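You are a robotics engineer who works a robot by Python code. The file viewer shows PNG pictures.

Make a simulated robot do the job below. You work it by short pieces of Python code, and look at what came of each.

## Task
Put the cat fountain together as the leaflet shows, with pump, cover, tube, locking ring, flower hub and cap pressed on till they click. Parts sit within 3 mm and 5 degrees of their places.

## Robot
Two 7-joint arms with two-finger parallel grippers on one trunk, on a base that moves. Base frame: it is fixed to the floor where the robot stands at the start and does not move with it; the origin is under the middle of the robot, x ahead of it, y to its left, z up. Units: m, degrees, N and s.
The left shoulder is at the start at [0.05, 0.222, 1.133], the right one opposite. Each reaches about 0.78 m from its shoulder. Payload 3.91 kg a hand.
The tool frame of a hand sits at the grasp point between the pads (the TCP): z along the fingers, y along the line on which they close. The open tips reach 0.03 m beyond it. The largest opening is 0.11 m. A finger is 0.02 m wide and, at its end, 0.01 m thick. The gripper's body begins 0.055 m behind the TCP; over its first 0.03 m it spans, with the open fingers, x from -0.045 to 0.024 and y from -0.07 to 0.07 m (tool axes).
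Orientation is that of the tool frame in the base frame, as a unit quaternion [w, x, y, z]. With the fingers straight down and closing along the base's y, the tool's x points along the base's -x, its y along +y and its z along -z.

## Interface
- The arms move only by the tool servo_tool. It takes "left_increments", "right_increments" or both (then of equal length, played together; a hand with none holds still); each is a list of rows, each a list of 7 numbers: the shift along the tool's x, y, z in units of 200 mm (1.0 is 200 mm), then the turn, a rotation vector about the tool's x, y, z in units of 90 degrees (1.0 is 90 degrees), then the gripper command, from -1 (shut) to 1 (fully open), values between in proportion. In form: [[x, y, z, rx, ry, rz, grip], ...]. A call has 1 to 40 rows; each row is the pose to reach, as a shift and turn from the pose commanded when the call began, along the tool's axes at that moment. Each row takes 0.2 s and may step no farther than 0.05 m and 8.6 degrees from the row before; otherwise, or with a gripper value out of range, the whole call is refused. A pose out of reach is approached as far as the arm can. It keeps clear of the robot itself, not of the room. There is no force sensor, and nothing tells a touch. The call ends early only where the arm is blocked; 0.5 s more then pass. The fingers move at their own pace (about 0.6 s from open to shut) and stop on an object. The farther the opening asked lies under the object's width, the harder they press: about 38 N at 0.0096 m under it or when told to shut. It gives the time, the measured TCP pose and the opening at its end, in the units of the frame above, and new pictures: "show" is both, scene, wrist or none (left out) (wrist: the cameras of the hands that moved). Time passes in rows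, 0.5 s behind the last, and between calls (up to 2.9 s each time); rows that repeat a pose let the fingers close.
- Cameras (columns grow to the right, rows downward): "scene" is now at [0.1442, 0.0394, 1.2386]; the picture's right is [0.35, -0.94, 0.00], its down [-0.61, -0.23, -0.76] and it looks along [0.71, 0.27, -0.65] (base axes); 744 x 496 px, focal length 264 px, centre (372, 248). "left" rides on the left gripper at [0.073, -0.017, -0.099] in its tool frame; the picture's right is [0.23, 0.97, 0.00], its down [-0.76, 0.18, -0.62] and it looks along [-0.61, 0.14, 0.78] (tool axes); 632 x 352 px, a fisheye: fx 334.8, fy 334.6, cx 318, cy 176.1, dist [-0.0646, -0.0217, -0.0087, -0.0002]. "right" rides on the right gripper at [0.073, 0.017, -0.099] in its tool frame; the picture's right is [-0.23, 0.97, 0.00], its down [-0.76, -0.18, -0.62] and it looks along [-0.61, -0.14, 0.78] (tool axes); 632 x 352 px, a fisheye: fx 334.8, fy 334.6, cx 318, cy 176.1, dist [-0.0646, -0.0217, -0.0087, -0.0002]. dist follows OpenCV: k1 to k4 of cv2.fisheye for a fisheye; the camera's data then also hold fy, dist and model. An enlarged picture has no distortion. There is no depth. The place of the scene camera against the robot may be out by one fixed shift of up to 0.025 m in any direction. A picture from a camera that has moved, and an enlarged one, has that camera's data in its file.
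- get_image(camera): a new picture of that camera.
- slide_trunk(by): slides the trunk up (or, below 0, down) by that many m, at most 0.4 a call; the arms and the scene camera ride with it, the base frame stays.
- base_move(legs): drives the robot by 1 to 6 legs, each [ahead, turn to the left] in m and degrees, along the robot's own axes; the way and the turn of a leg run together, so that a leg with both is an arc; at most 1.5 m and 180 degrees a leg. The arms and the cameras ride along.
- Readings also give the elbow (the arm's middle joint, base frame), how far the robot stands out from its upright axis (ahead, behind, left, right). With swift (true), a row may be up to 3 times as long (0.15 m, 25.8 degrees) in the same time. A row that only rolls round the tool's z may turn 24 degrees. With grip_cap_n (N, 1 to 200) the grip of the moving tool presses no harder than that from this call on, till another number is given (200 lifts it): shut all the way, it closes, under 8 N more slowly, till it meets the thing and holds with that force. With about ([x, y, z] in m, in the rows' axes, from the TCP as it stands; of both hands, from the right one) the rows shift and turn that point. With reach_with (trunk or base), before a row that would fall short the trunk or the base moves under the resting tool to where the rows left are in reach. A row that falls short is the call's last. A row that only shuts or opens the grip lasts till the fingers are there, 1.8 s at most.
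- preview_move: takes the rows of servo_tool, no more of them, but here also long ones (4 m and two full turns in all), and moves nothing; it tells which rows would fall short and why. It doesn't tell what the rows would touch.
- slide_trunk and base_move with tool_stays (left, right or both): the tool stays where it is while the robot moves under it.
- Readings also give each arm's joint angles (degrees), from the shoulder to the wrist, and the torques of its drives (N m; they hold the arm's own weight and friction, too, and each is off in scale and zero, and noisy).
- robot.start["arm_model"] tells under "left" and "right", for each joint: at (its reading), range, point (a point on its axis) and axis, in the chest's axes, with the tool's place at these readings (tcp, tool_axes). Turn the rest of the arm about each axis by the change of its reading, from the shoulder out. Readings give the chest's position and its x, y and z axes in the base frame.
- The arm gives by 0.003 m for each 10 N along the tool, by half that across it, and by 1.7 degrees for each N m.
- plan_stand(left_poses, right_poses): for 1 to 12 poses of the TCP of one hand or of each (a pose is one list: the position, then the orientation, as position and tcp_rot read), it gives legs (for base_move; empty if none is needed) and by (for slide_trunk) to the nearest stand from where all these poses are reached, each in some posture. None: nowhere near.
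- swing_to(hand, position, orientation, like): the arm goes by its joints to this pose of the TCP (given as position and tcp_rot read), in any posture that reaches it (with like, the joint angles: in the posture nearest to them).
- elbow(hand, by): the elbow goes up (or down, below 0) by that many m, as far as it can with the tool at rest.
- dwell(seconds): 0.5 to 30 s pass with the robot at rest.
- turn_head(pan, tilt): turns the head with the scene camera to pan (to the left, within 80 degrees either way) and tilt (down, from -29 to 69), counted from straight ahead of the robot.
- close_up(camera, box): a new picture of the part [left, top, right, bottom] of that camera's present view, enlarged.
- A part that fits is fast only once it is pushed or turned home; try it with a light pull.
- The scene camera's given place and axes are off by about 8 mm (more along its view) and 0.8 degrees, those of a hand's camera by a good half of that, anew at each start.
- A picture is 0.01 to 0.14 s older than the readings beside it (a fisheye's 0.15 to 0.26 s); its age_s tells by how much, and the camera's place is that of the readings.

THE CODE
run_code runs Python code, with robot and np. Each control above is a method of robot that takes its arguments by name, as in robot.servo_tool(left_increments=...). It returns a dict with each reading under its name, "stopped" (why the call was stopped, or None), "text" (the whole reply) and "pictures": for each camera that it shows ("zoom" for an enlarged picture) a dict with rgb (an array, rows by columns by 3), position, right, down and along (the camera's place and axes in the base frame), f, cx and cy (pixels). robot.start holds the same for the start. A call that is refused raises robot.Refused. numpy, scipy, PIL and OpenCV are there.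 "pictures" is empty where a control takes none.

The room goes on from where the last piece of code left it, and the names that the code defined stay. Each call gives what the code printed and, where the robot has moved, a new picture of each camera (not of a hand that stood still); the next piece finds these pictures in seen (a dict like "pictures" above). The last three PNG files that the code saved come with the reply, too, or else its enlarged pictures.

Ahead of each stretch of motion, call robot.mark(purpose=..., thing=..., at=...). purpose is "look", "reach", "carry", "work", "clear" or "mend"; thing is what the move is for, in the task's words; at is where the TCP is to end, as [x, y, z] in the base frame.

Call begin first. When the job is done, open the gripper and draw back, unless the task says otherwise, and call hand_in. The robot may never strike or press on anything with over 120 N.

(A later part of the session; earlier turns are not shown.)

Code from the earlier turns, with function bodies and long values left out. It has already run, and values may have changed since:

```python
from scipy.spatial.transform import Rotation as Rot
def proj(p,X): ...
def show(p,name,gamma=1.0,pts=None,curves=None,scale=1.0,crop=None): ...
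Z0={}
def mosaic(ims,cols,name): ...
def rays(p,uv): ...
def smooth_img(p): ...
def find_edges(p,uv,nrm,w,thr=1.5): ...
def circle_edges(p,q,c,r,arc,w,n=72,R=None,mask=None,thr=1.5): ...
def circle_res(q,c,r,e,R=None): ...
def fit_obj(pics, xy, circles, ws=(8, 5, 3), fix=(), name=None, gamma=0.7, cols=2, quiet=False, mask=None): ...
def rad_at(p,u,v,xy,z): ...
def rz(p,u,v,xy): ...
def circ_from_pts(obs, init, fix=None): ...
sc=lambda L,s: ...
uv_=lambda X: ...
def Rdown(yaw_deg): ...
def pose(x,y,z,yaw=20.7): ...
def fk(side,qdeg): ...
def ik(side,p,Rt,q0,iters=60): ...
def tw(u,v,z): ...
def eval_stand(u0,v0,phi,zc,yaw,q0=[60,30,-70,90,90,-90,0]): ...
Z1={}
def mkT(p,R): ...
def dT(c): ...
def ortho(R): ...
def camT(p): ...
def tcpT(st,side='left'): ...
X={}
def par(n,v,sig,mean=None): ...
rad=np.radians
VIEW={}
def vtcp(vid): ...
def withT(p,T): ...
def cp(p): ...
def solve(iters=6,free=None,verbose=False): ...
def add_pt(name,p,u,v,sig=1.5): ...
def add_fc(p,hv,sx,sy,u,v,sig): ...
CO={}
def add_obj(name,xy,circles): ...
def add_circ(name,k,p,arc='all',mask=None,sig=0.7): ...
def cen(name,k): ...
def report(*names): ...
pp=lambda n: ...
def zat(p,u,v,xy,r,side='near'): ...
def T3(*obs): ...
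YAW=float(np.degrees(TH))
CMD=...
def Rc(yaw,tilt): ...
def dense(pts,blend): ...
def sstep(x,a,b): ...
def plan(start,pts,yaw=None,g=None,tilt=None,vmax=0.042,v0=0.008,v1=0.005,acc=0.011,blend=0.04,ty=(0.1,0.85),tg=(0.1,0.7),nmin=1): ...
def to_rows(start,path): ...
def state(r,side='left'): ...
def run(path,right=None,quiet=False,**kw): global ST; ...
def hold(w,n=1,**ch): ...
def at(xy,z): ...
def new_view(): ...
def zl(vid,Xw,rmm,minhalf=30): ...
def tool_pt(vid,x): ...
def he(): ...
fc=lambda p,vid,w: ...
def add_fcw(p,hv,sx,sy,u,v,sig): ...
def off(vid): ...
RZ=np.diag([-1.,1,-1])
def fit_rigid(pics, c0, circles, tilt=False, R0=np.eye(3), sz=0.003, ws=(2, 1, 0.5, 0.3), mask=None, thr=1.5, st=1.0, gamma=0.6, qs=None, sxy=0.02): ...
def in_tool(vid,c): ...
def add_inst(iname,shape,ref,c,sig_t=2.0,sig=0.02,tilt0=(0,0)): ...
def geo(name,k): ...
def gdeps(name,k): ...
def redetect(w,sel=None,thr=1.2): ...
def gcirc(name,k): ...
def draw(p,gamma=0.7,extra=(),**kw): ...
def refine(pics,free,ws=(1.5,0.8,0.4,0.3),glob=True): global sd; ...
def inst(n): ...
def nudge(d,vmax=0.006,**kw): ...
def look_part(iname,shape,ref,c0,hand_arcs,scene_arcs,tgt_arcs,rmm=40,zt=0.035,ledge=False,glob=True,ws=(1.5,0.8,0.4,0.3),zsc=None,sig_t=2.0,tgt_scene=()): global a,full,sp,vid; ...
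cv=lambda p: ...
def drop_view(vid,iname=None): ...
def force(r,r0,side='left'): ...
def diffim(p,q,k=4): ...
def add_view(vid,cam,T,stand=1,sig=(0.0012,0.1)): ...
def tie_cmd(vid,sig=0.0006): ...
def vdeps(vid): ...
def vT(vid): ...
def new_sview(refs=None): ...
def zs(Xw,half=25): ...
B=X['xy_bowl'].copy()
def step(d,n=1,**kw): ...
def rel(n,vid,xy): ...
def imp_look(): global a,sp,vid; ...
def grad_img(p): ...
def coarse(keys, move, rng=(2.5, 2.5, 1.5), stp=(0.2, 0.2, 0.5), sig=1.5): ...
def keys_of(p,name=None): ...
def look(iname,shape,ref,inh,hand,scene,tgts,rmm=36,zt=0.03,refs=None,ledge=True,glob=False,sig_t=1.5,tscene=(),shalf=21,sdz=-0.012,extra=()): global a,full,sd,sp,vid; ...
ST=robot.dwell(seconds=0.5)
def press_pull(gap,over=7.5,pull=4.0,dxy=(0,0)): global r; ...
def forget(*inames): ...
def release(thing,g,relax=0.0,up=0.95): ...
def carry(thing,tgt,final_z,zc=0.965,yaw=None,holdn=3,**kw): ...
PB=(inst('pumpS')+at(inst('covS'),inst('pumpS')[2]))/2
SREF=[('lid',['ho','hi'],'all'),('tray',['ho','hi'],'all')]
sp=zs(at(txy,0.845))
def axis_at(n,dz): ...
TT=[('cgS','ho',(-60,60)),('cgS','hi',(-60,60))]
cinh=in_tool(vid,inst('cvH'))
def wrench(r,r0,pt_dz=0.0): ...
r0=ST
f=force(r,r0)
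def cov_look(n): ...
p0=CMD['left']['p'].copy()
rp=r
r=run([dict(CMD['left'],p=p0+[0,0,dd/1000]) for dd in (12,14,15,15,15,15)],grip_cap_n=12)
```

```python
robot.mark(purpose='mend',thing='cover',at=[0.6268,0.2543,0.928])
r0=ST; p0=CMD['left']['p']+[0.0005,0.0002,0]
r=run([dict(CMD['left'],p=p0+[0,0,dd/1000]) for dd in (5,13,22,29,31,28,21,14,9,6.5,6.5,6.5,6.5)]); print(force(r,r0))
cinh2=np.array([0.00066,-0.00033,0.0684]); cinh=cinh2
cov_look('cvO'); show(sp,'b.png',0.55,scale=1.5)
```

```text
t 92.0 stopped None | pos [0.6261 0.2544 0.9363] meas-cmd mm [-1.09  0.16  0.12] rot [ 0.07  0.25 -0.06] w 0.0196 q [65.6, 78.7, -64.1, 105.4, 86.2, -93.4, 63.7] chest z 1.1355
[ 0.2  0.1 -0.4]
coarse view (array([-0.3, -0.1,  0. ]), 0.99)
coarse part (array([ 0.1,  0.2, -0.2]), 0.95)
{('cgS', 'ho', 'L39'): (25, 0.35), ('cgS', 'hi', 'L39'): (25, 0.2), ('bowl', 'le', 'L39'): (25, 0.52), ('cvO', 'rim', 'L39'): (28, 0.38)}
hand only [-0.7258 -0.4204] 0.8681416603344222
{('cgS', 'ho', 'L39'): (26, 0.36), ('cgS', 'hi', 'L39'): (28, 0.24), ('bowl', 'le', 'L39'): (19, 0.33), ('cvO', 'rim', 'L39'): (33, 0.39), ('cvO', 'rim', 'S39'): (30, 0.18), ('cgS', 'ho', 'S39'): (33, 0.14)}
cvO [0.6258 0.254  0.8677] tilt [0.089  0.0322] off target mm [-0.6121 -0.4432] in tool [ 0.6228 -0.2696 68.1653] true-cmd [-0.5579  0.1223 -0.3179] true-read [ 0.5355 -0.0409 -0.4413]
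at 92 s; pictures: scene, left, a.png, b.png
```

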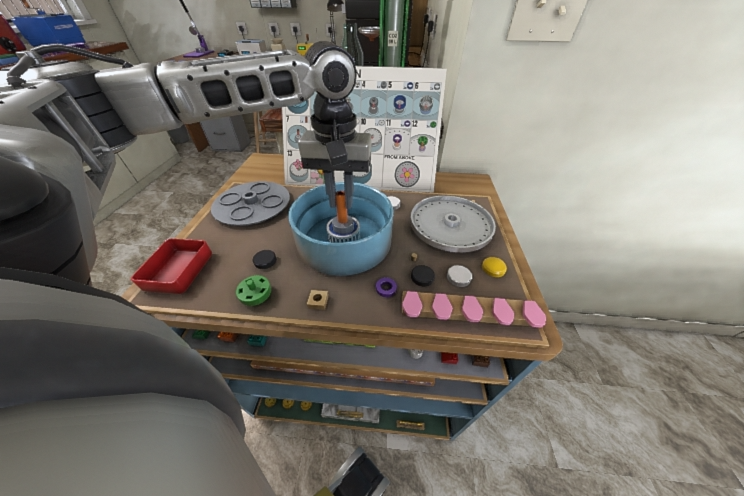

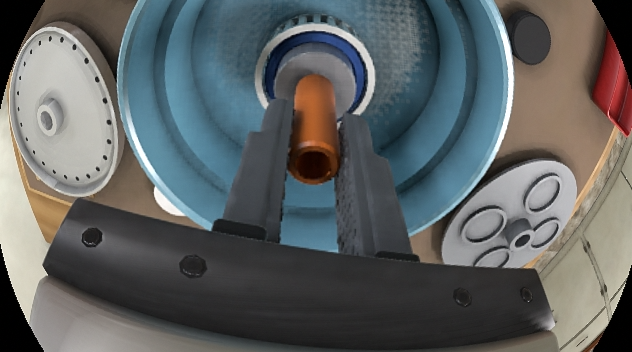

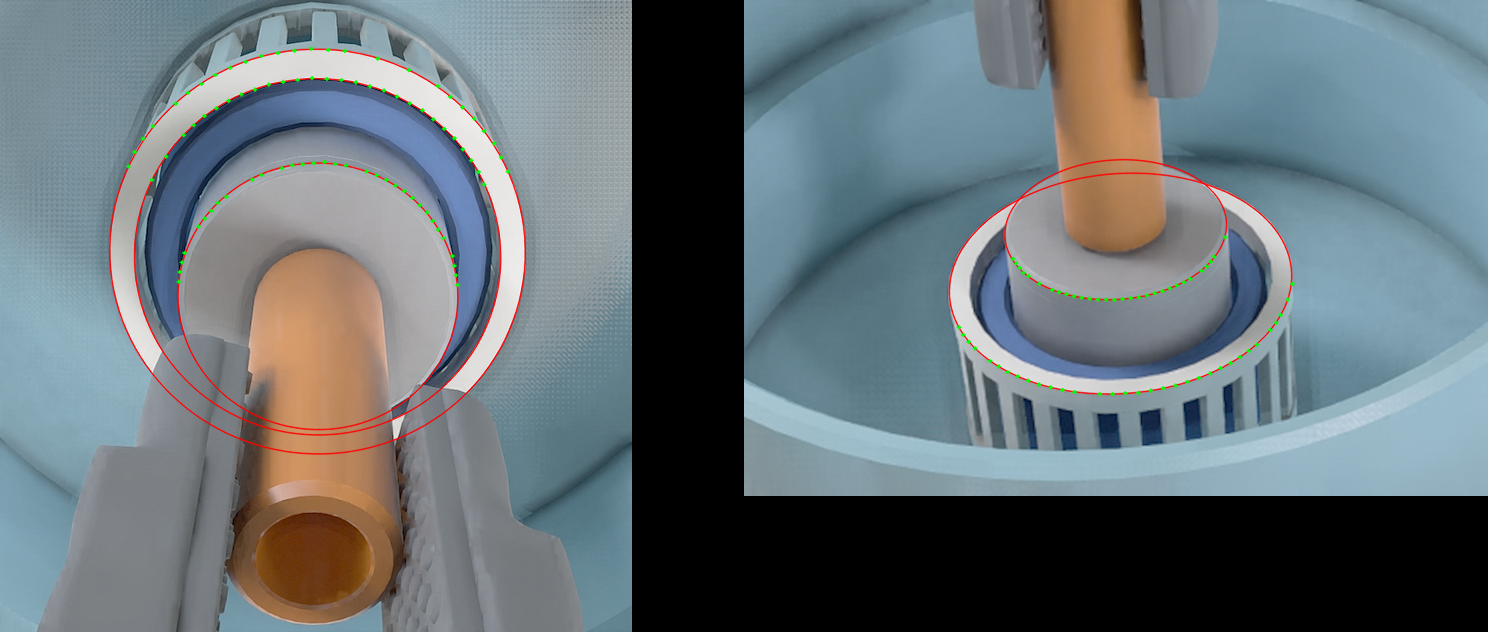

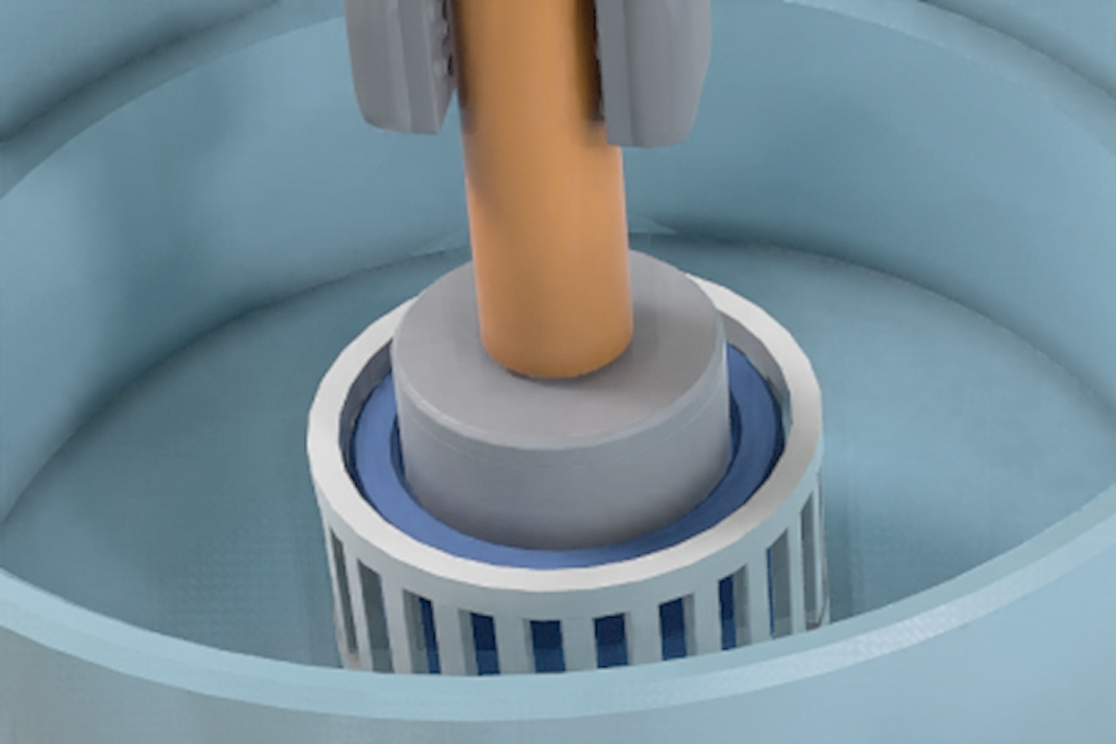

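```python
r0=ST; p0=CMD['left']['p']+[0.0004,0.0003,0]
r=run([dict(CMD['left'],p=p0-[0,0,dd/1000]) for dd in (1.5,3.5,5.5,7.5,7.5)]); f=force(r,r0); print(f)
if f[2]>-3:
    robot.mark(purpose='work',thing='cover',at=[0.6268,0.2543,0.8905])
    p1=CMD['left']['p']+[-0.0005,0,0]; w=dict(CMD['left'],g=0.026)
    r=run([w]+[dict(w,p=p1-[0,0,dd/1000]) for dd in (8,20,30,35,38,41,44,47,49,49)]); print(force(r,r0))
    vid=new_view(); sv,pics=new_sview(SREF); sp=zs(at(B,0.875),24); a=zl(vid,tool_pt(vid,[0,0,0.02]),42)
    mosaic([show(a,None,0.6),show(sp,None,0.6,curves=[proj(cp(sp),gcirc('covS','rim'))])],2,'a.png')
```

```text
t 93.5 stopped None | pos [0.628  0.2535 0.9301] meas-cmd mm [ 0.41 -1.04  1.42] rot [0.2  0.15 0.05] w 0.0196 q [64.9, 78.5, -64.4, 105.2, 85.5, -92.5, 63.8] chest z 1.1353
[-0.4 -0.5 -1. ]
t 95.9 stopped None | pos [0.6295 0.2559 0.8904] meas-cmd mm [ 2.41  1.36 10.72] rot [ 0.2  -0.43 -0.06] w 0.0261 q [60.1, 78.1, -66.5, 104.2, 82.6, -85.6, 63.4] chest z 1.1351
[  1.8  -1.4 -23. ]
at 96 s; pictures: scene, left, a.png
```

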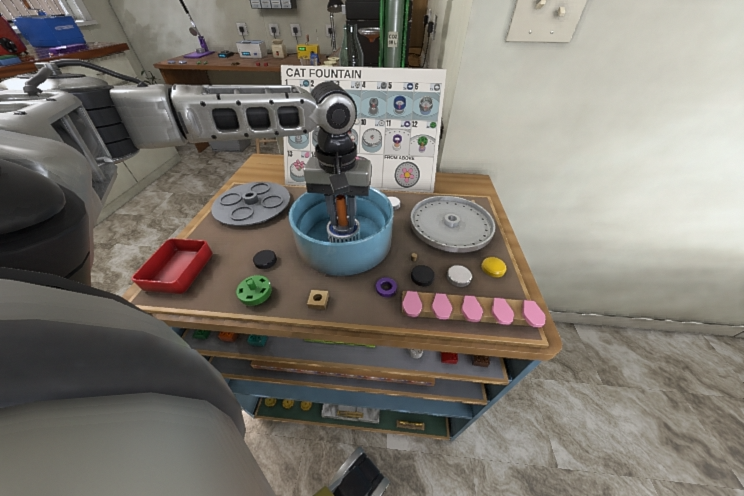

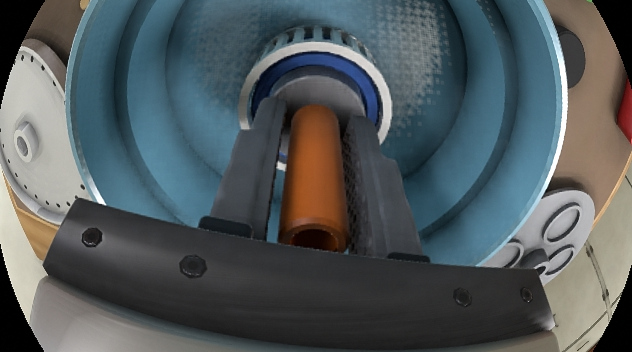

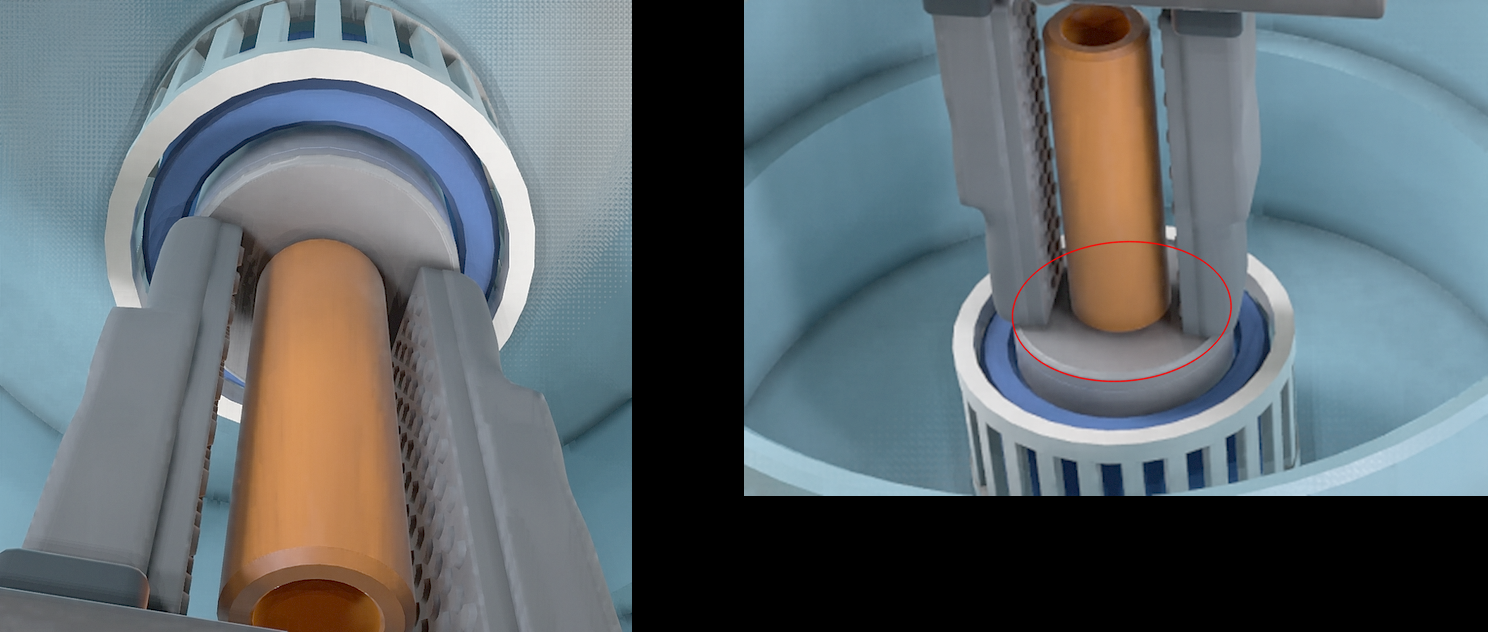

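```python
for v in ('L36','L37','L38','L39','S36','S37','S38','S39'): drop_view(v)
forget('cvL','cvM','cvN','cvO')
p0=CMD['left']['p'].copy()
r=run([dict(CMD['left'],p=p0+[0,0,dd/1000]) for dd in (4,8,11.5,13,13,13,13)]); r0=r
def cov_static(n):
    global vid,a,sp
    vid=new_view(); sv,pics=new_sview(SREF); sp=zs(at(B,0.865),21); a=zl(vid,tool_pt(vid,[0,0,0.035]),42)
    for k in('ho','hi'): add_circ('cgS',k,a,(-70,70))
    full=robot.get_image(camera='left')['pictures']['left']; full.update(cam='left',vid=vid); add_circ('bowl','le',full,[(45,110),(-110,-45)],sig=0.5)
    print(coarse(keys_of(a)+keys_of(full),vid))
    add_inst(n,'cover','rim',inst('covS'),0.2); add_circ(n,'rim',a,(-50,50)); add_circ(n,'rim',sp,(-50,50)); add_circ('cgS','ho',sp,(-80,80))
    print(coarse(keys_of(sp,n)+keys_of(a,n),n,rng=(0.6,0.6,3),stp=(0.2,0.2,0.2),sig=3))
    refine([a,sp,full],['v_'+vid,'v_'+sv,'i_'+n],ws=(0.5,0.4,0.3),glob=False); rel(n,vid,PB)
    q=cp(sp); e=CO[(n,'rim',id(sp))]['e']
    o=fit_rigid([sp],inst('covS'),[(X['cover.rim'][0],0,(-50,50))],sxy=0.0001,sz=0.005,ws=(0.5,0.3)) if abs(inst(n)[2]-0.8595)<0.001 else None
    if o: print('scene-only z',o['c'][2])
    mosaic([draw(a,0.6),draw(sp,0.6)],2,'a.png')
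cov_static('cvP')
```

```text
t 97.4 stopped None | pos [0.6277 0.2548 0.8932] meas-cmd mm [0.61 0.26 0.52] rot [0.34 0.06 0.05] w 0.0264 q [60.4, 78.2, -66.2, 104.6, 82.9, -86.7, 63.7] chest z 1.1351
(array([ 0.9, -0.1,  0.5]), 0.99)
(array([ 0.4,  0.4, -0.6]), 0.95)
{('cgS', 'ho', 'L41'): (30, 0.4), ('cgS', 'hi', 'L41'): (29, 0.22), ('bowl', 'le', 'L41'): (22, 0.3), ('cvP', 'rim', 'L41'): (21, 0.29), ('cvP', 'rim', 'S41'): (21, 0.11), ('cgS', 'ho', 'S41'): (33, 0.14)}
cvP [0.6264 0.2546 0.8595] tilt [0.0188 0.0103] off target mm [0.0044 0.1214] in tool [ 0.3314 -0.4165 33.0514] true-cmd [-0.4303  0.3433 -0.1096] true-read [-1.0369  0.0801 -0.6331]
scene-only z 0.8596356282547692
at 97 s; pictures: scene, a.png
```

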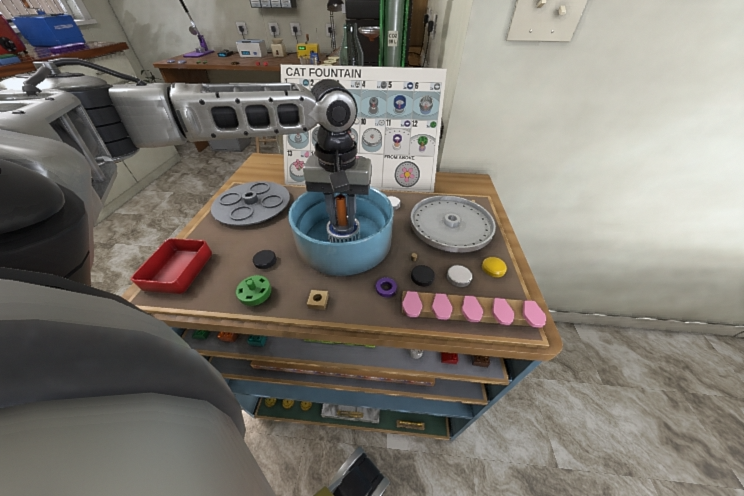

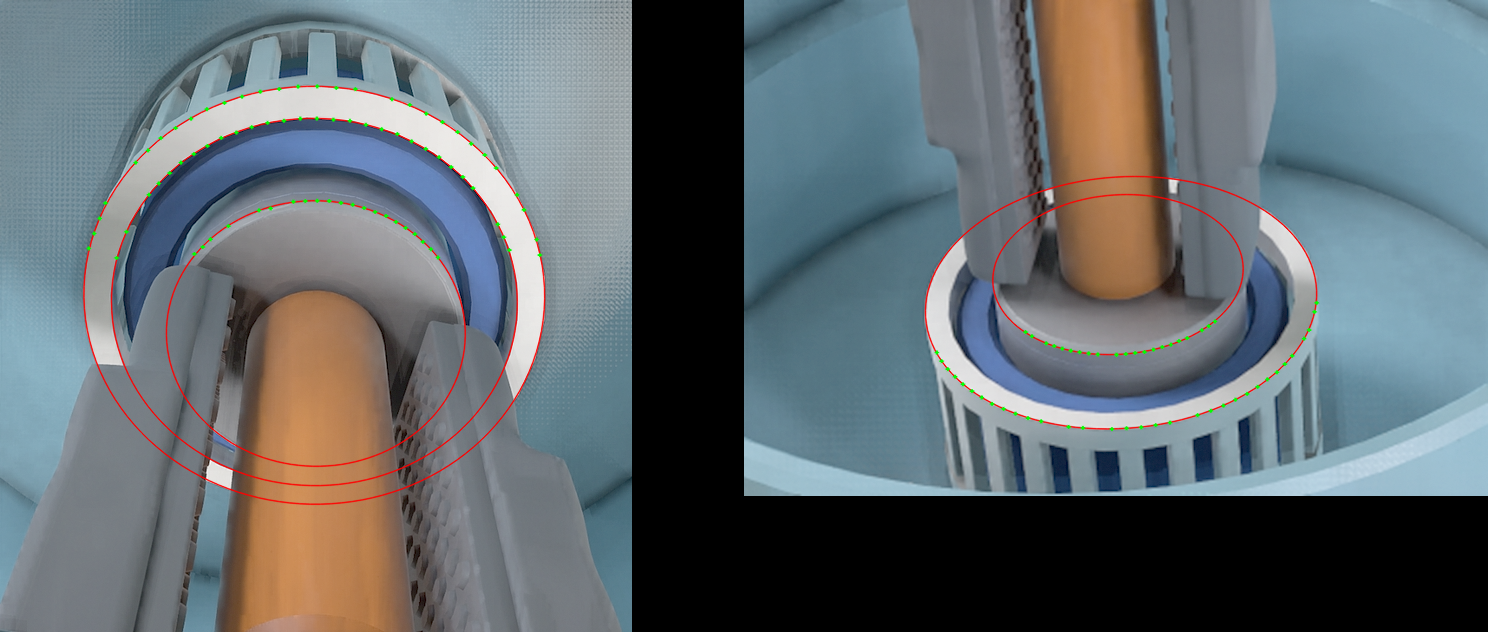

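```python
w=dict(CMD['left'],g=0.0)
r=run([w]); print('closed',force(r,r0)); rp=r
r=run([dict(w,p=w['p']+[0,0,dd/1000]) for dd in (1.2,2.2,2.2,2.2,2.2)]); print('pull',force(r,r0),(r['left_position'][2]-rp['left_position'][2])*1000)
cov_static('cvQ')
```

```text
t 98.2 stopped None | pos [0.6278 0.2546 0.8933] meas-cmd mm [0.71 0.06 0.62] rot [0.23 0.04 0.05] w 0.0196 q [60.3, 78.2, -66.2, 104.6, 83.0, -86.5, 63.6] chest z 1.1351
closed [-0.3  0.4 -0.5]
t 99.3 stopped None | pos [0.6279 0.2546 0.8933] meas-cmd mm [ 0.81  0.06 -1.58] rot [0.2  0.15 0.16] w 0.0196 q [60.4, 78.3, -66.1, 104.7, 83.0, -86.6, 63.7] chest z 1.1352
pull [0.2 0.7 7.8] 0.0
(array([ 0.9, -0.3,  0.5]), 0.99)
(array([ 0.4,  0.4, -0.6]), 0.99)
{('cgS', 'ho', 'L42'): (30, 0.37), ('cgS', 'hi', 'L42'): (33, 0.24), ('bowl', 'le', 'L42'): (26, 0.28), ('cvQ', 'rim', 'L42'): (17, 0.12), ('cvQ', 'rim', 'S42'): (21, 0.13), ('cgS', 'ho', 'S42'): (30, 0.41)}
cvQ [0.6265 0.2546 0.8594] tilt [0.0148 0.0229] off target mm [0.1003 0.0998] in tool [ 0.3554 -0.1911 33.5068] true-cmd [-0.184   0.1856 -1.9634] true-read [-0.9906  0.1224 -0.3869]
scene-only z 0.8596210224487689
at 99 s; pictures: scene, left, a.png
```

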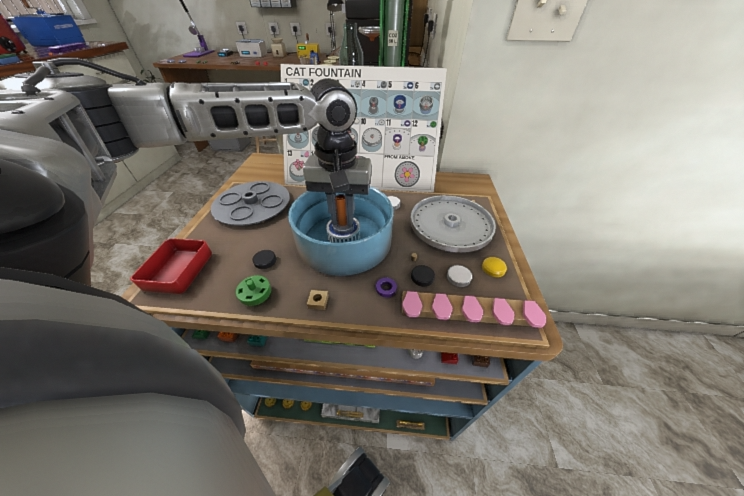

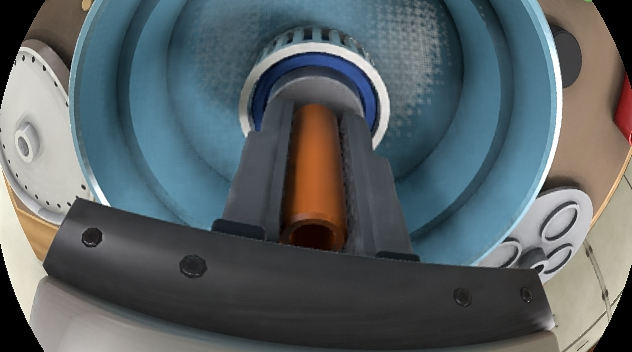

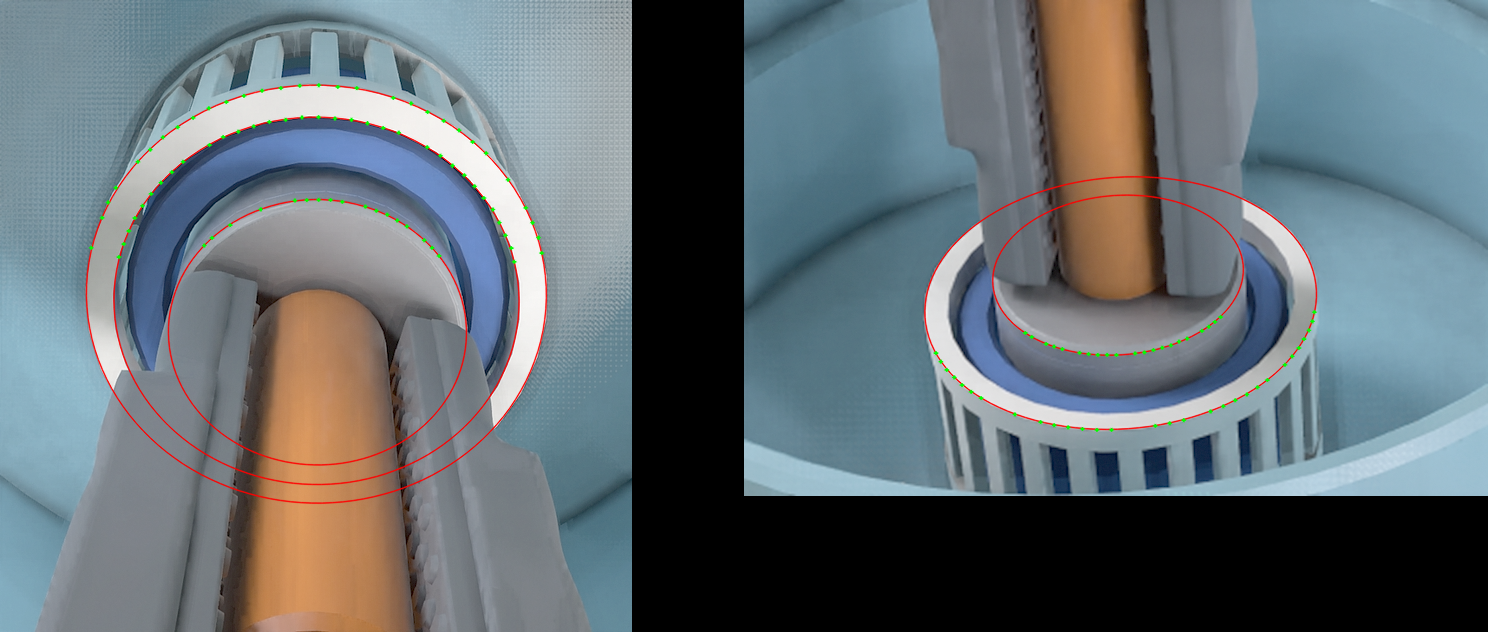

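```python
PB=at((inst('cvP')+inst('cvQ'))/2,0.8443); forget('cvP','cvQ')
for v in ('L40','L41','L42','S40','S41','S42'): drop_view(v)
par('tray.out',[0.0935,0.824],[0.003,0.005])
for p in [Z0['tray'][0],Z1['tray']['scene']]: add_circ('tray','out',p,[(-60,60),(100,260)])
add_circ('tray','out',Z0['tray'][1],[(-60,50),(150,260)])
for w in (1.5,0.8,0.5): redetect(w,lambda k,o:k[:2]==('tray','out')); solve(3,free=['tray.out'])
report('tray','lid'); yxy=X['xy_tray'].copy()
release('tube',0.032,relax=2.0,up=0.975)
robot.mark(purpose='reach',thing='filter tray',at=[float(yxy[0]),float(yxy[1]),0.8605])
path=plan(CMD['left'],[at(CMD['left']['p'],0.985),at(yxy,0.985),at(yxy,0.8605)],g=0.050,tilt=[0,0,0],blend=[0.018,0.06],tg=(0.3,0.7),ty=(0.3,0.8),v1=0.004)
path+=hold(path[-1],1,g=0.0)
r=run(path,grip_cap_n=200)
vid=new_view(); SREF=[('lid',['ho','hi'],'all'),('cgS',['ho','hi'],(-100,100))]; sv,pics=new_sview(SREF); a=zl(vid,tool_pt(vid,[0,0,0.025]),30); sp=zs(at(B,0.895),26); sp2=zs(at(yxy,0.83),35)
add_inst('trG','tray','ho',tool_pt(vid,[0,0,0.0185]))
RH=[('hi','all'),('ho',[(-60,60),(130,230)])]
for k,ar in RH: add_circ('trG',k,a,ar)
print(coarse(keys_of(a),'trG',rng=(3,1.5,2)))
refine([a],['i_trG'],ws=(0.4,0.3),glob=False); rel('trG',vid,yxy); inh=in_tool(vid,inst('trG'))
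add_inst('tuS','tube','hi',at(PB,0.9266),0.5,sig=[0.002,0.002,0.0003])
for k,ar in [('hi','all'),('ho',(-80,80)),('bot',(-80,80))]: add_circ('tuS',k,sp,ar)
refine([sp],['i_tuS'],ws=(0.8,0.5,0.3),glob=False); rel('tuS',vid,PB); print(axis_at('tuS',-0.066))
mosaic([draw(a),draw(sp),draw(Z1['tray']['scene']),show(sp2,None,0.8)],2,'a.png')
```

```text
tray [0.6358 0.5314] ho(r 16.92 z 842.2) hi(r 10.38 z 842.2) out(r 93.22 z 824.2)
lid [0.7801 0.06  ] ho(r 16.93 z 837.0) hi(r 10.48 z 837.0)
t 104.2 stopped None | pos [0.637  0.5316 0.8601] meas-cmd mm [ 1.23  0.22 -0.4 ] rot [0.23 0.04 0.16] w 0.033 q [50.5, 86.1, -65.5, 57.8, 95.8, -76.1, 8.7] chest z 1.1361
(array([-0.4, -0.1,  1. ]), 0.81)
{('trG', 'hi', 'L43'): (71, 0.76), ('trG', 'ho', 'L43'): (45, 0.29)}
trG [0.6361 0.5311 0.8438] tilt [-0.7772  0.475 ] off target mm [ 0.2986 -0.3225] in tool [ 1.08   -0.2272 16.3307] true-cmd [ 1.2331  0.2194 -0.4   ] true-read [0. 0. 0.]
{('tuS', 'hi', 'S43'): (72, 0.17), ('tuS', 'ho', 'S43'): (29, 0.09), ('tuS', 'bot', 'S43'): (35, 0.07)}
tuS [0.6261 0.2544 0.9266] tilt [-0.098  -0.0222] off target mm [-0.3872 -0.198 ] in tool [ 111.3757 -253.7924  -67.5618] true-cmd [ 1.2331  0.2194 -0.4   ] true-read [0. 0. 0.]
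[0.6261 0.2543 0.8606]
at 104 s; pictures: scene, left, a.png
```

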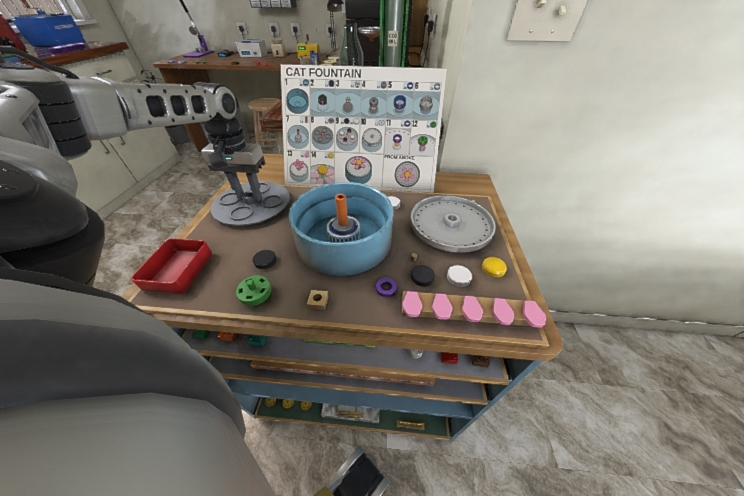

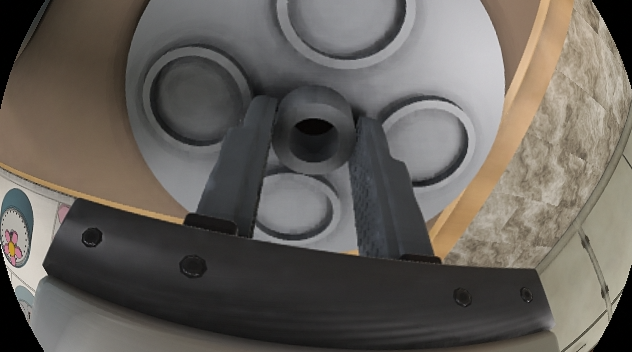

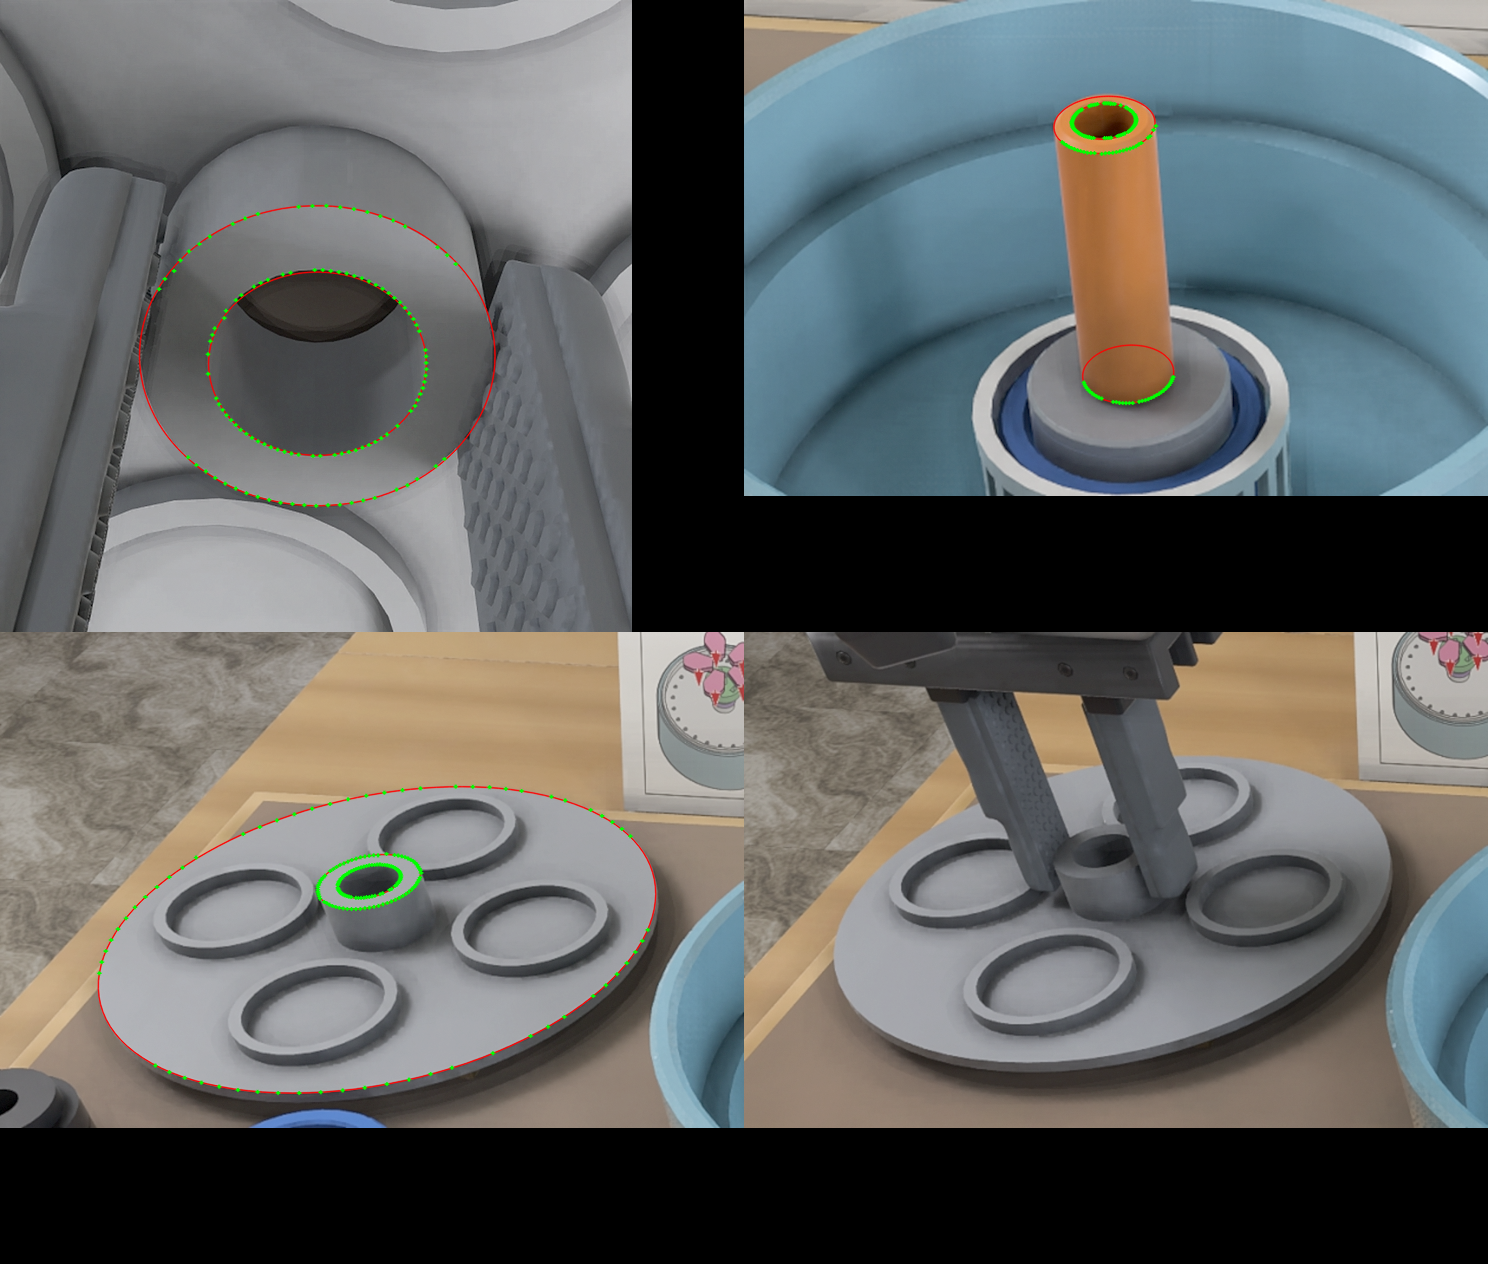

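```python
X['tray.hi'][0]=0.01047
full=robot.get_image(camera='left')['pictures']['left']; full.update(cam='left',vid=vid)
add_circ('trG','out',full,[(45,100),(-100,-45)],sig=0.4); add_circ('trG','out',sp2,[(-70,70)])
X['i_trG'][3:]=0; tie_cmd(vid,0.001)
refine([a,full,sp2],['i_trG','v_'+vid],ws=(1.2,0.8,0.5,0.3),glob=False); rel('trG',vid,yxy); inh=in_tool(vid,inst('trG'))
c=inst('trG'); print('bore bottom',(zat(a,317,342,c,0.0105,'far')-c[2])*1000,'plate bottom',(zat(sp2,300,440,c,0.0932)-c[2])*1000)
Rt=Rot.from_rotvec([*X['i_trG'][3:],0]).as_matrix(); dtilt=Rot.from_matrix(Rt@vtcp(vid)[:3,:3].T@Rdown(YAW)@RZ.T@Rdown(YAW).T@Rdown(YAW)@RZ.T).as_rotvec() if False else X['i_trG'][3:]-Rot.from_matrix(vtcp(vid)[:3,:3]@Rdown(YAW).T).as_rotvec()[:2]
print('tilt in hand',np.degrees(dtilt))
mosaic([draw(a),draw(sp2),draw(full)],2,'a.png')
```

```text
{('trG', 'hi', 'L43'): (73, 0.59), ('trG', 'ho', 'L43'): (51, 0.26), ('trG', 'out', 'L43'): (22, 0.11), ('trG', 'out', 'S43'): (32, 0.13)}
trG [0.6353 0.5311 0.8427] tilt [-0.1972 -0.2325] off target mm [-0.42   -0.3198] in tool [ 0.4613 -0.15   17.409 ] true-cmd [-0.029  -0.0817 -0.3432] true-read [-1.262  -0.3011  0.0568]
bore bottom -21.83561802360834 plate bottom -22.263786432763833
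tilt in hand [-0.4279 -0.2861]
at 104 s; pictures: a.png
```

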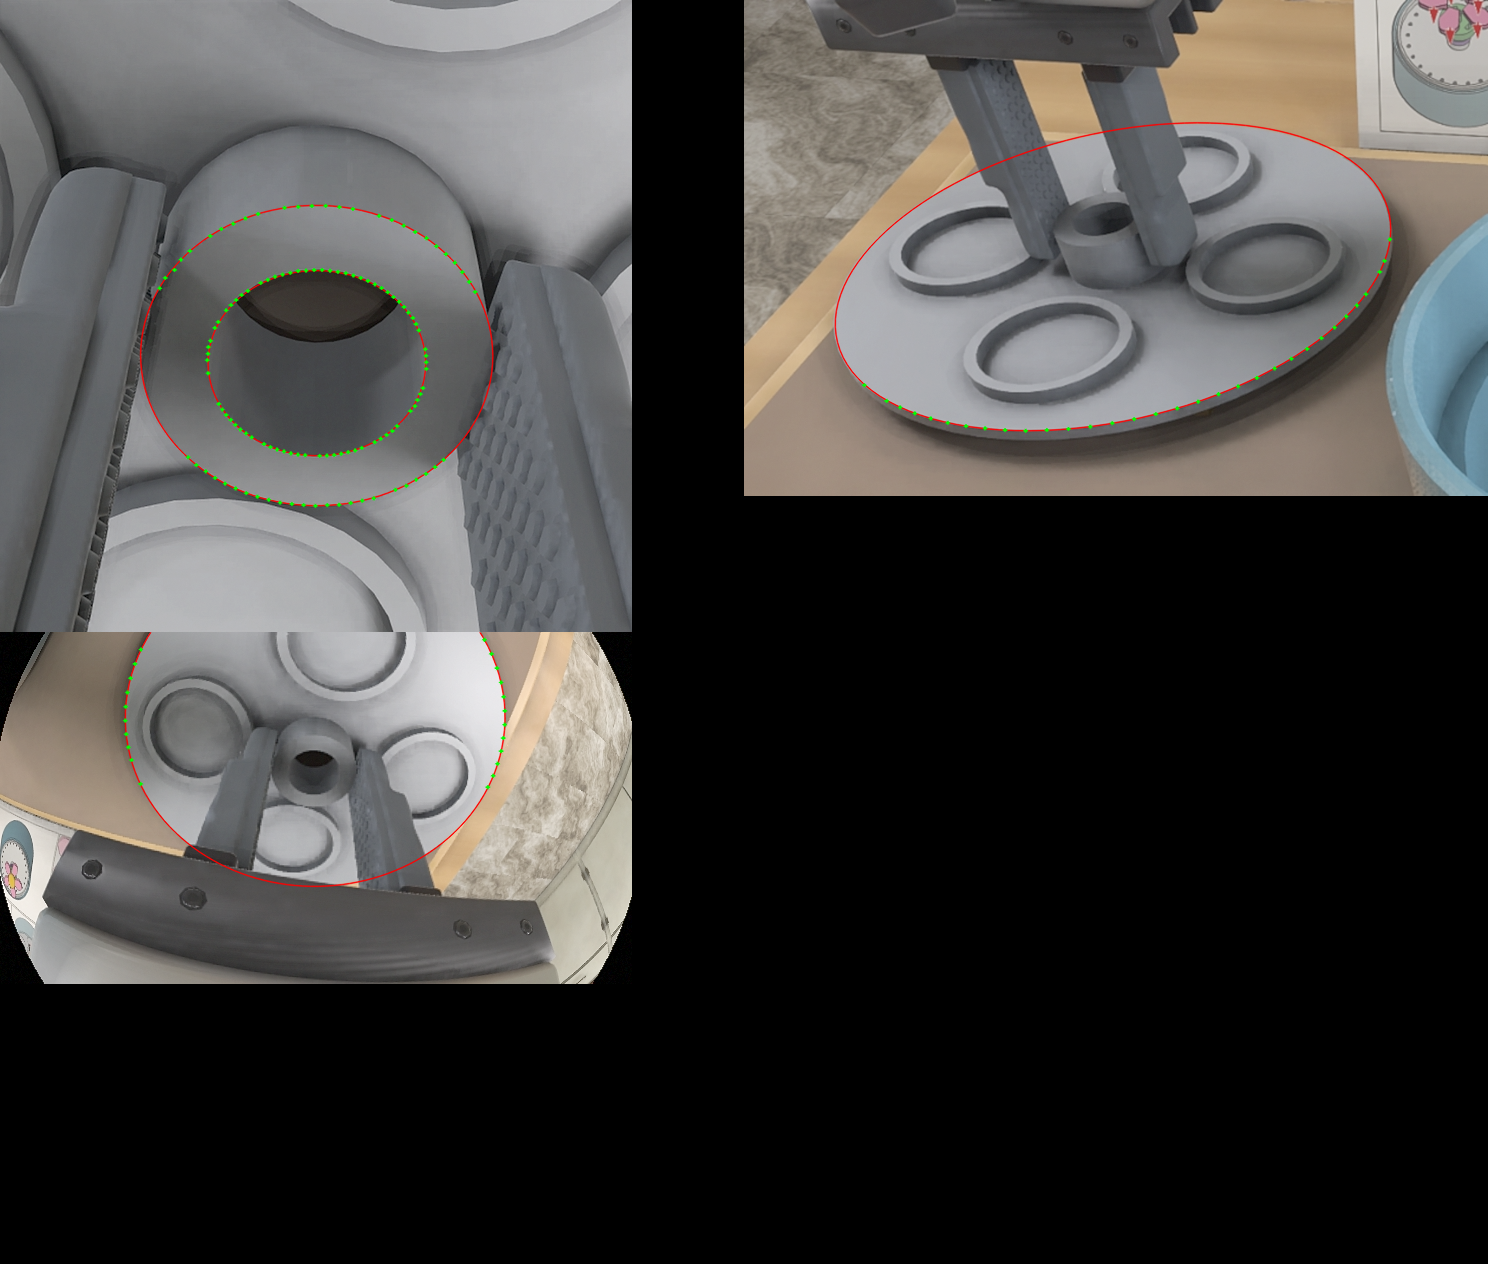

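```python
TB=inst('tuS'); TBxy=(TB[:2]+PB[:2])/2
tl=np.array([rad(0.4),rad(0.25),0])
tgt=at(TBxy,0.9266+0.0035+0.022)-Rc(YAW,tl)@inh-[0.0,0.0,0.0005]
r=carry('filter tray',tgt,0.9045,zc=0.99,blend=[0.045,0.018],tilt=tl,vmax=0.035,acc=0.009)
def look2(iname,shape,ref,inh,hand,fullarcs,scene,hand_t,refs_hand,rmm=30,shalf=48,sdz=-0.018,refs=None,sig_t=1.0):
    global vid,a,sp,full,ex
    vid=new_view(); tie_cmd(vid,0.001); sv,pics=new_sview(refs); a=zl(vid,tool_pt(vid,[0,0,0.027]),rmm); sp=zs(tool_pt(vid,inh)+[0,0,sdz],shalf)
    full=robot.get_image(camera='left')['pictures']['left']; full.update(cam='left',vid=vid); ps=[a,sp,full]; ex=[]
    add_inst(iname,shape,ref,tool_pt(vid,inh),sig_t)
    for k,ar in hand: add_circ(iname,k,a,ar)
    for k,ar in fullarcs: add_circ(iname,k,full,ar,sig=0.4)
    print('coarse part',coarse(keys_of(a,iname),iname,rng=(0.6,0.6,0.6),stp=(0.1,0.1,0.2),sig=0.5))
    refine([a,full],['i_'+iname],ws=(0.6,0.4,0.3),glob=False); ih=in_tool(vid,inst(iname))
    for k,ar in scene: add_circ(iname,k,sp,ar)
    c0=inst(iname); print('coarse scene',coarse(keys_of(sp,iname),iname,rng=(2.4,2.4,1.5))); X['v_'+vid][:3]+=VIEW[vid]['T'][:3,:3].T@(inst(iname)-c0)
    refine(ps,['v_'+vid,'i_'+iname,'v_'+sv],ws=(0.8,0.5,0.3),glob=False); rel(iname,vid,TBxy)
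    for n,ks,rm in refs_hand:
        p=zl(vid,geo(n,ks[0])[0],rm); ex.append(p)
        for k in ks: add_circ(n,k,p)
    for n,k,ar in hand_t: add_circ(n,k,a,ar)
    refine(ps+ex,['v_'+vid,'i_'+iname,'v_'+sv],ws=(0.9,0.6,0.3),glob=False); rel(iname,vid,TBxy)
    mosaic([draw(a,0.55),draw(sp,0.8),draw(full)]+[draw(p) for p in ex],2,'a.png')
look2('trA','tray','ho',inh,RH,[('out',[(45,100),(-100,-45)])],[('out',[(-100,100)]),('ho',(-60,60)),('hi','all')],[],[],refs=SREF[:1])
print('bore bottom off',(axis_at('trA',-0.022)-at(TBxy,0.9266))*1000)
show(a,'b.png',0.5,scale=2.5,crop=(180,200,460,420),curves=[proj(cp(a),gcirc('tuS',k)) for k in('hi','ho')])
```

```text
t 108.1 stopped None | pos [0.6268 0.2557 0.9678] meas-cmd mm [ 0.06  1.02 -1.21] rot [0.23 0.04 0.16] w 0.033 q [61.9, 77.6, -53.6, 105.2, 86.6, -100.2, 63.7] chest z 1.1354
coarse part (array([-0.1, -0.1,  0.2]), 0.91)
{('trA', 'hi', 'L44'): (76, 0.57), ('trA', 'ho', 'L44'): (52, 0.25), ('trA', 'out', 'L44'): (22, 0.14)}
coarse scene (array([ 0.6, -0.2,  0.5]), 0.94)
{('trA', 'hi', 'L44'): (79, 0.56), ('trA', 'ho', 'L44'): (48, 0.24), ('trA', 'out', 'L44'): (23, 0.18), ('trA', 'out', 'S44'): (41, 0.14), ('trA', 'ho', 'S44'): (28, 0.09), ('trA', 'hi', 'S44'): (71, 0.22)}
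trA [0.6265 0.2552 0.9511] tilt [-0.1963 -0.0626] off target mm [0.1663 0.6666] in tool [ 0.4404 -0.1776 17.4533] true-cmd [ 0.0835  0.732  -0.4161] true-read [ 0.0259 -0.2857  0.7928]
{('trA', 'hi', 'L44'): (77, 0.56), ('trA', 'ho', 'L44'): (49, 0.23), ('trA', 'out', 'L44'): (23, 0.18), ('trA', 'out', 'S44'): (41, 0.15), ('trA', 'ho', 'S44'): (28, 0.09), ('trA', 'hi', 'S44'): (69, 0.22)}
trA [0.6265 0.2552 0.9511] tilt [-0.198  -0.0577] off target mm [0.16   0.6629] in tool [ 0.438  -0.1791 17.4558] true-cmd [ 0.0745  0.7291 -0.4101] true-read [ 0.0169 -0.2886  0.7988]
bore bottom off [0.1821 0.5869 2.5424]
at 108 s; pictures: scene, left, a.png, b.png
```

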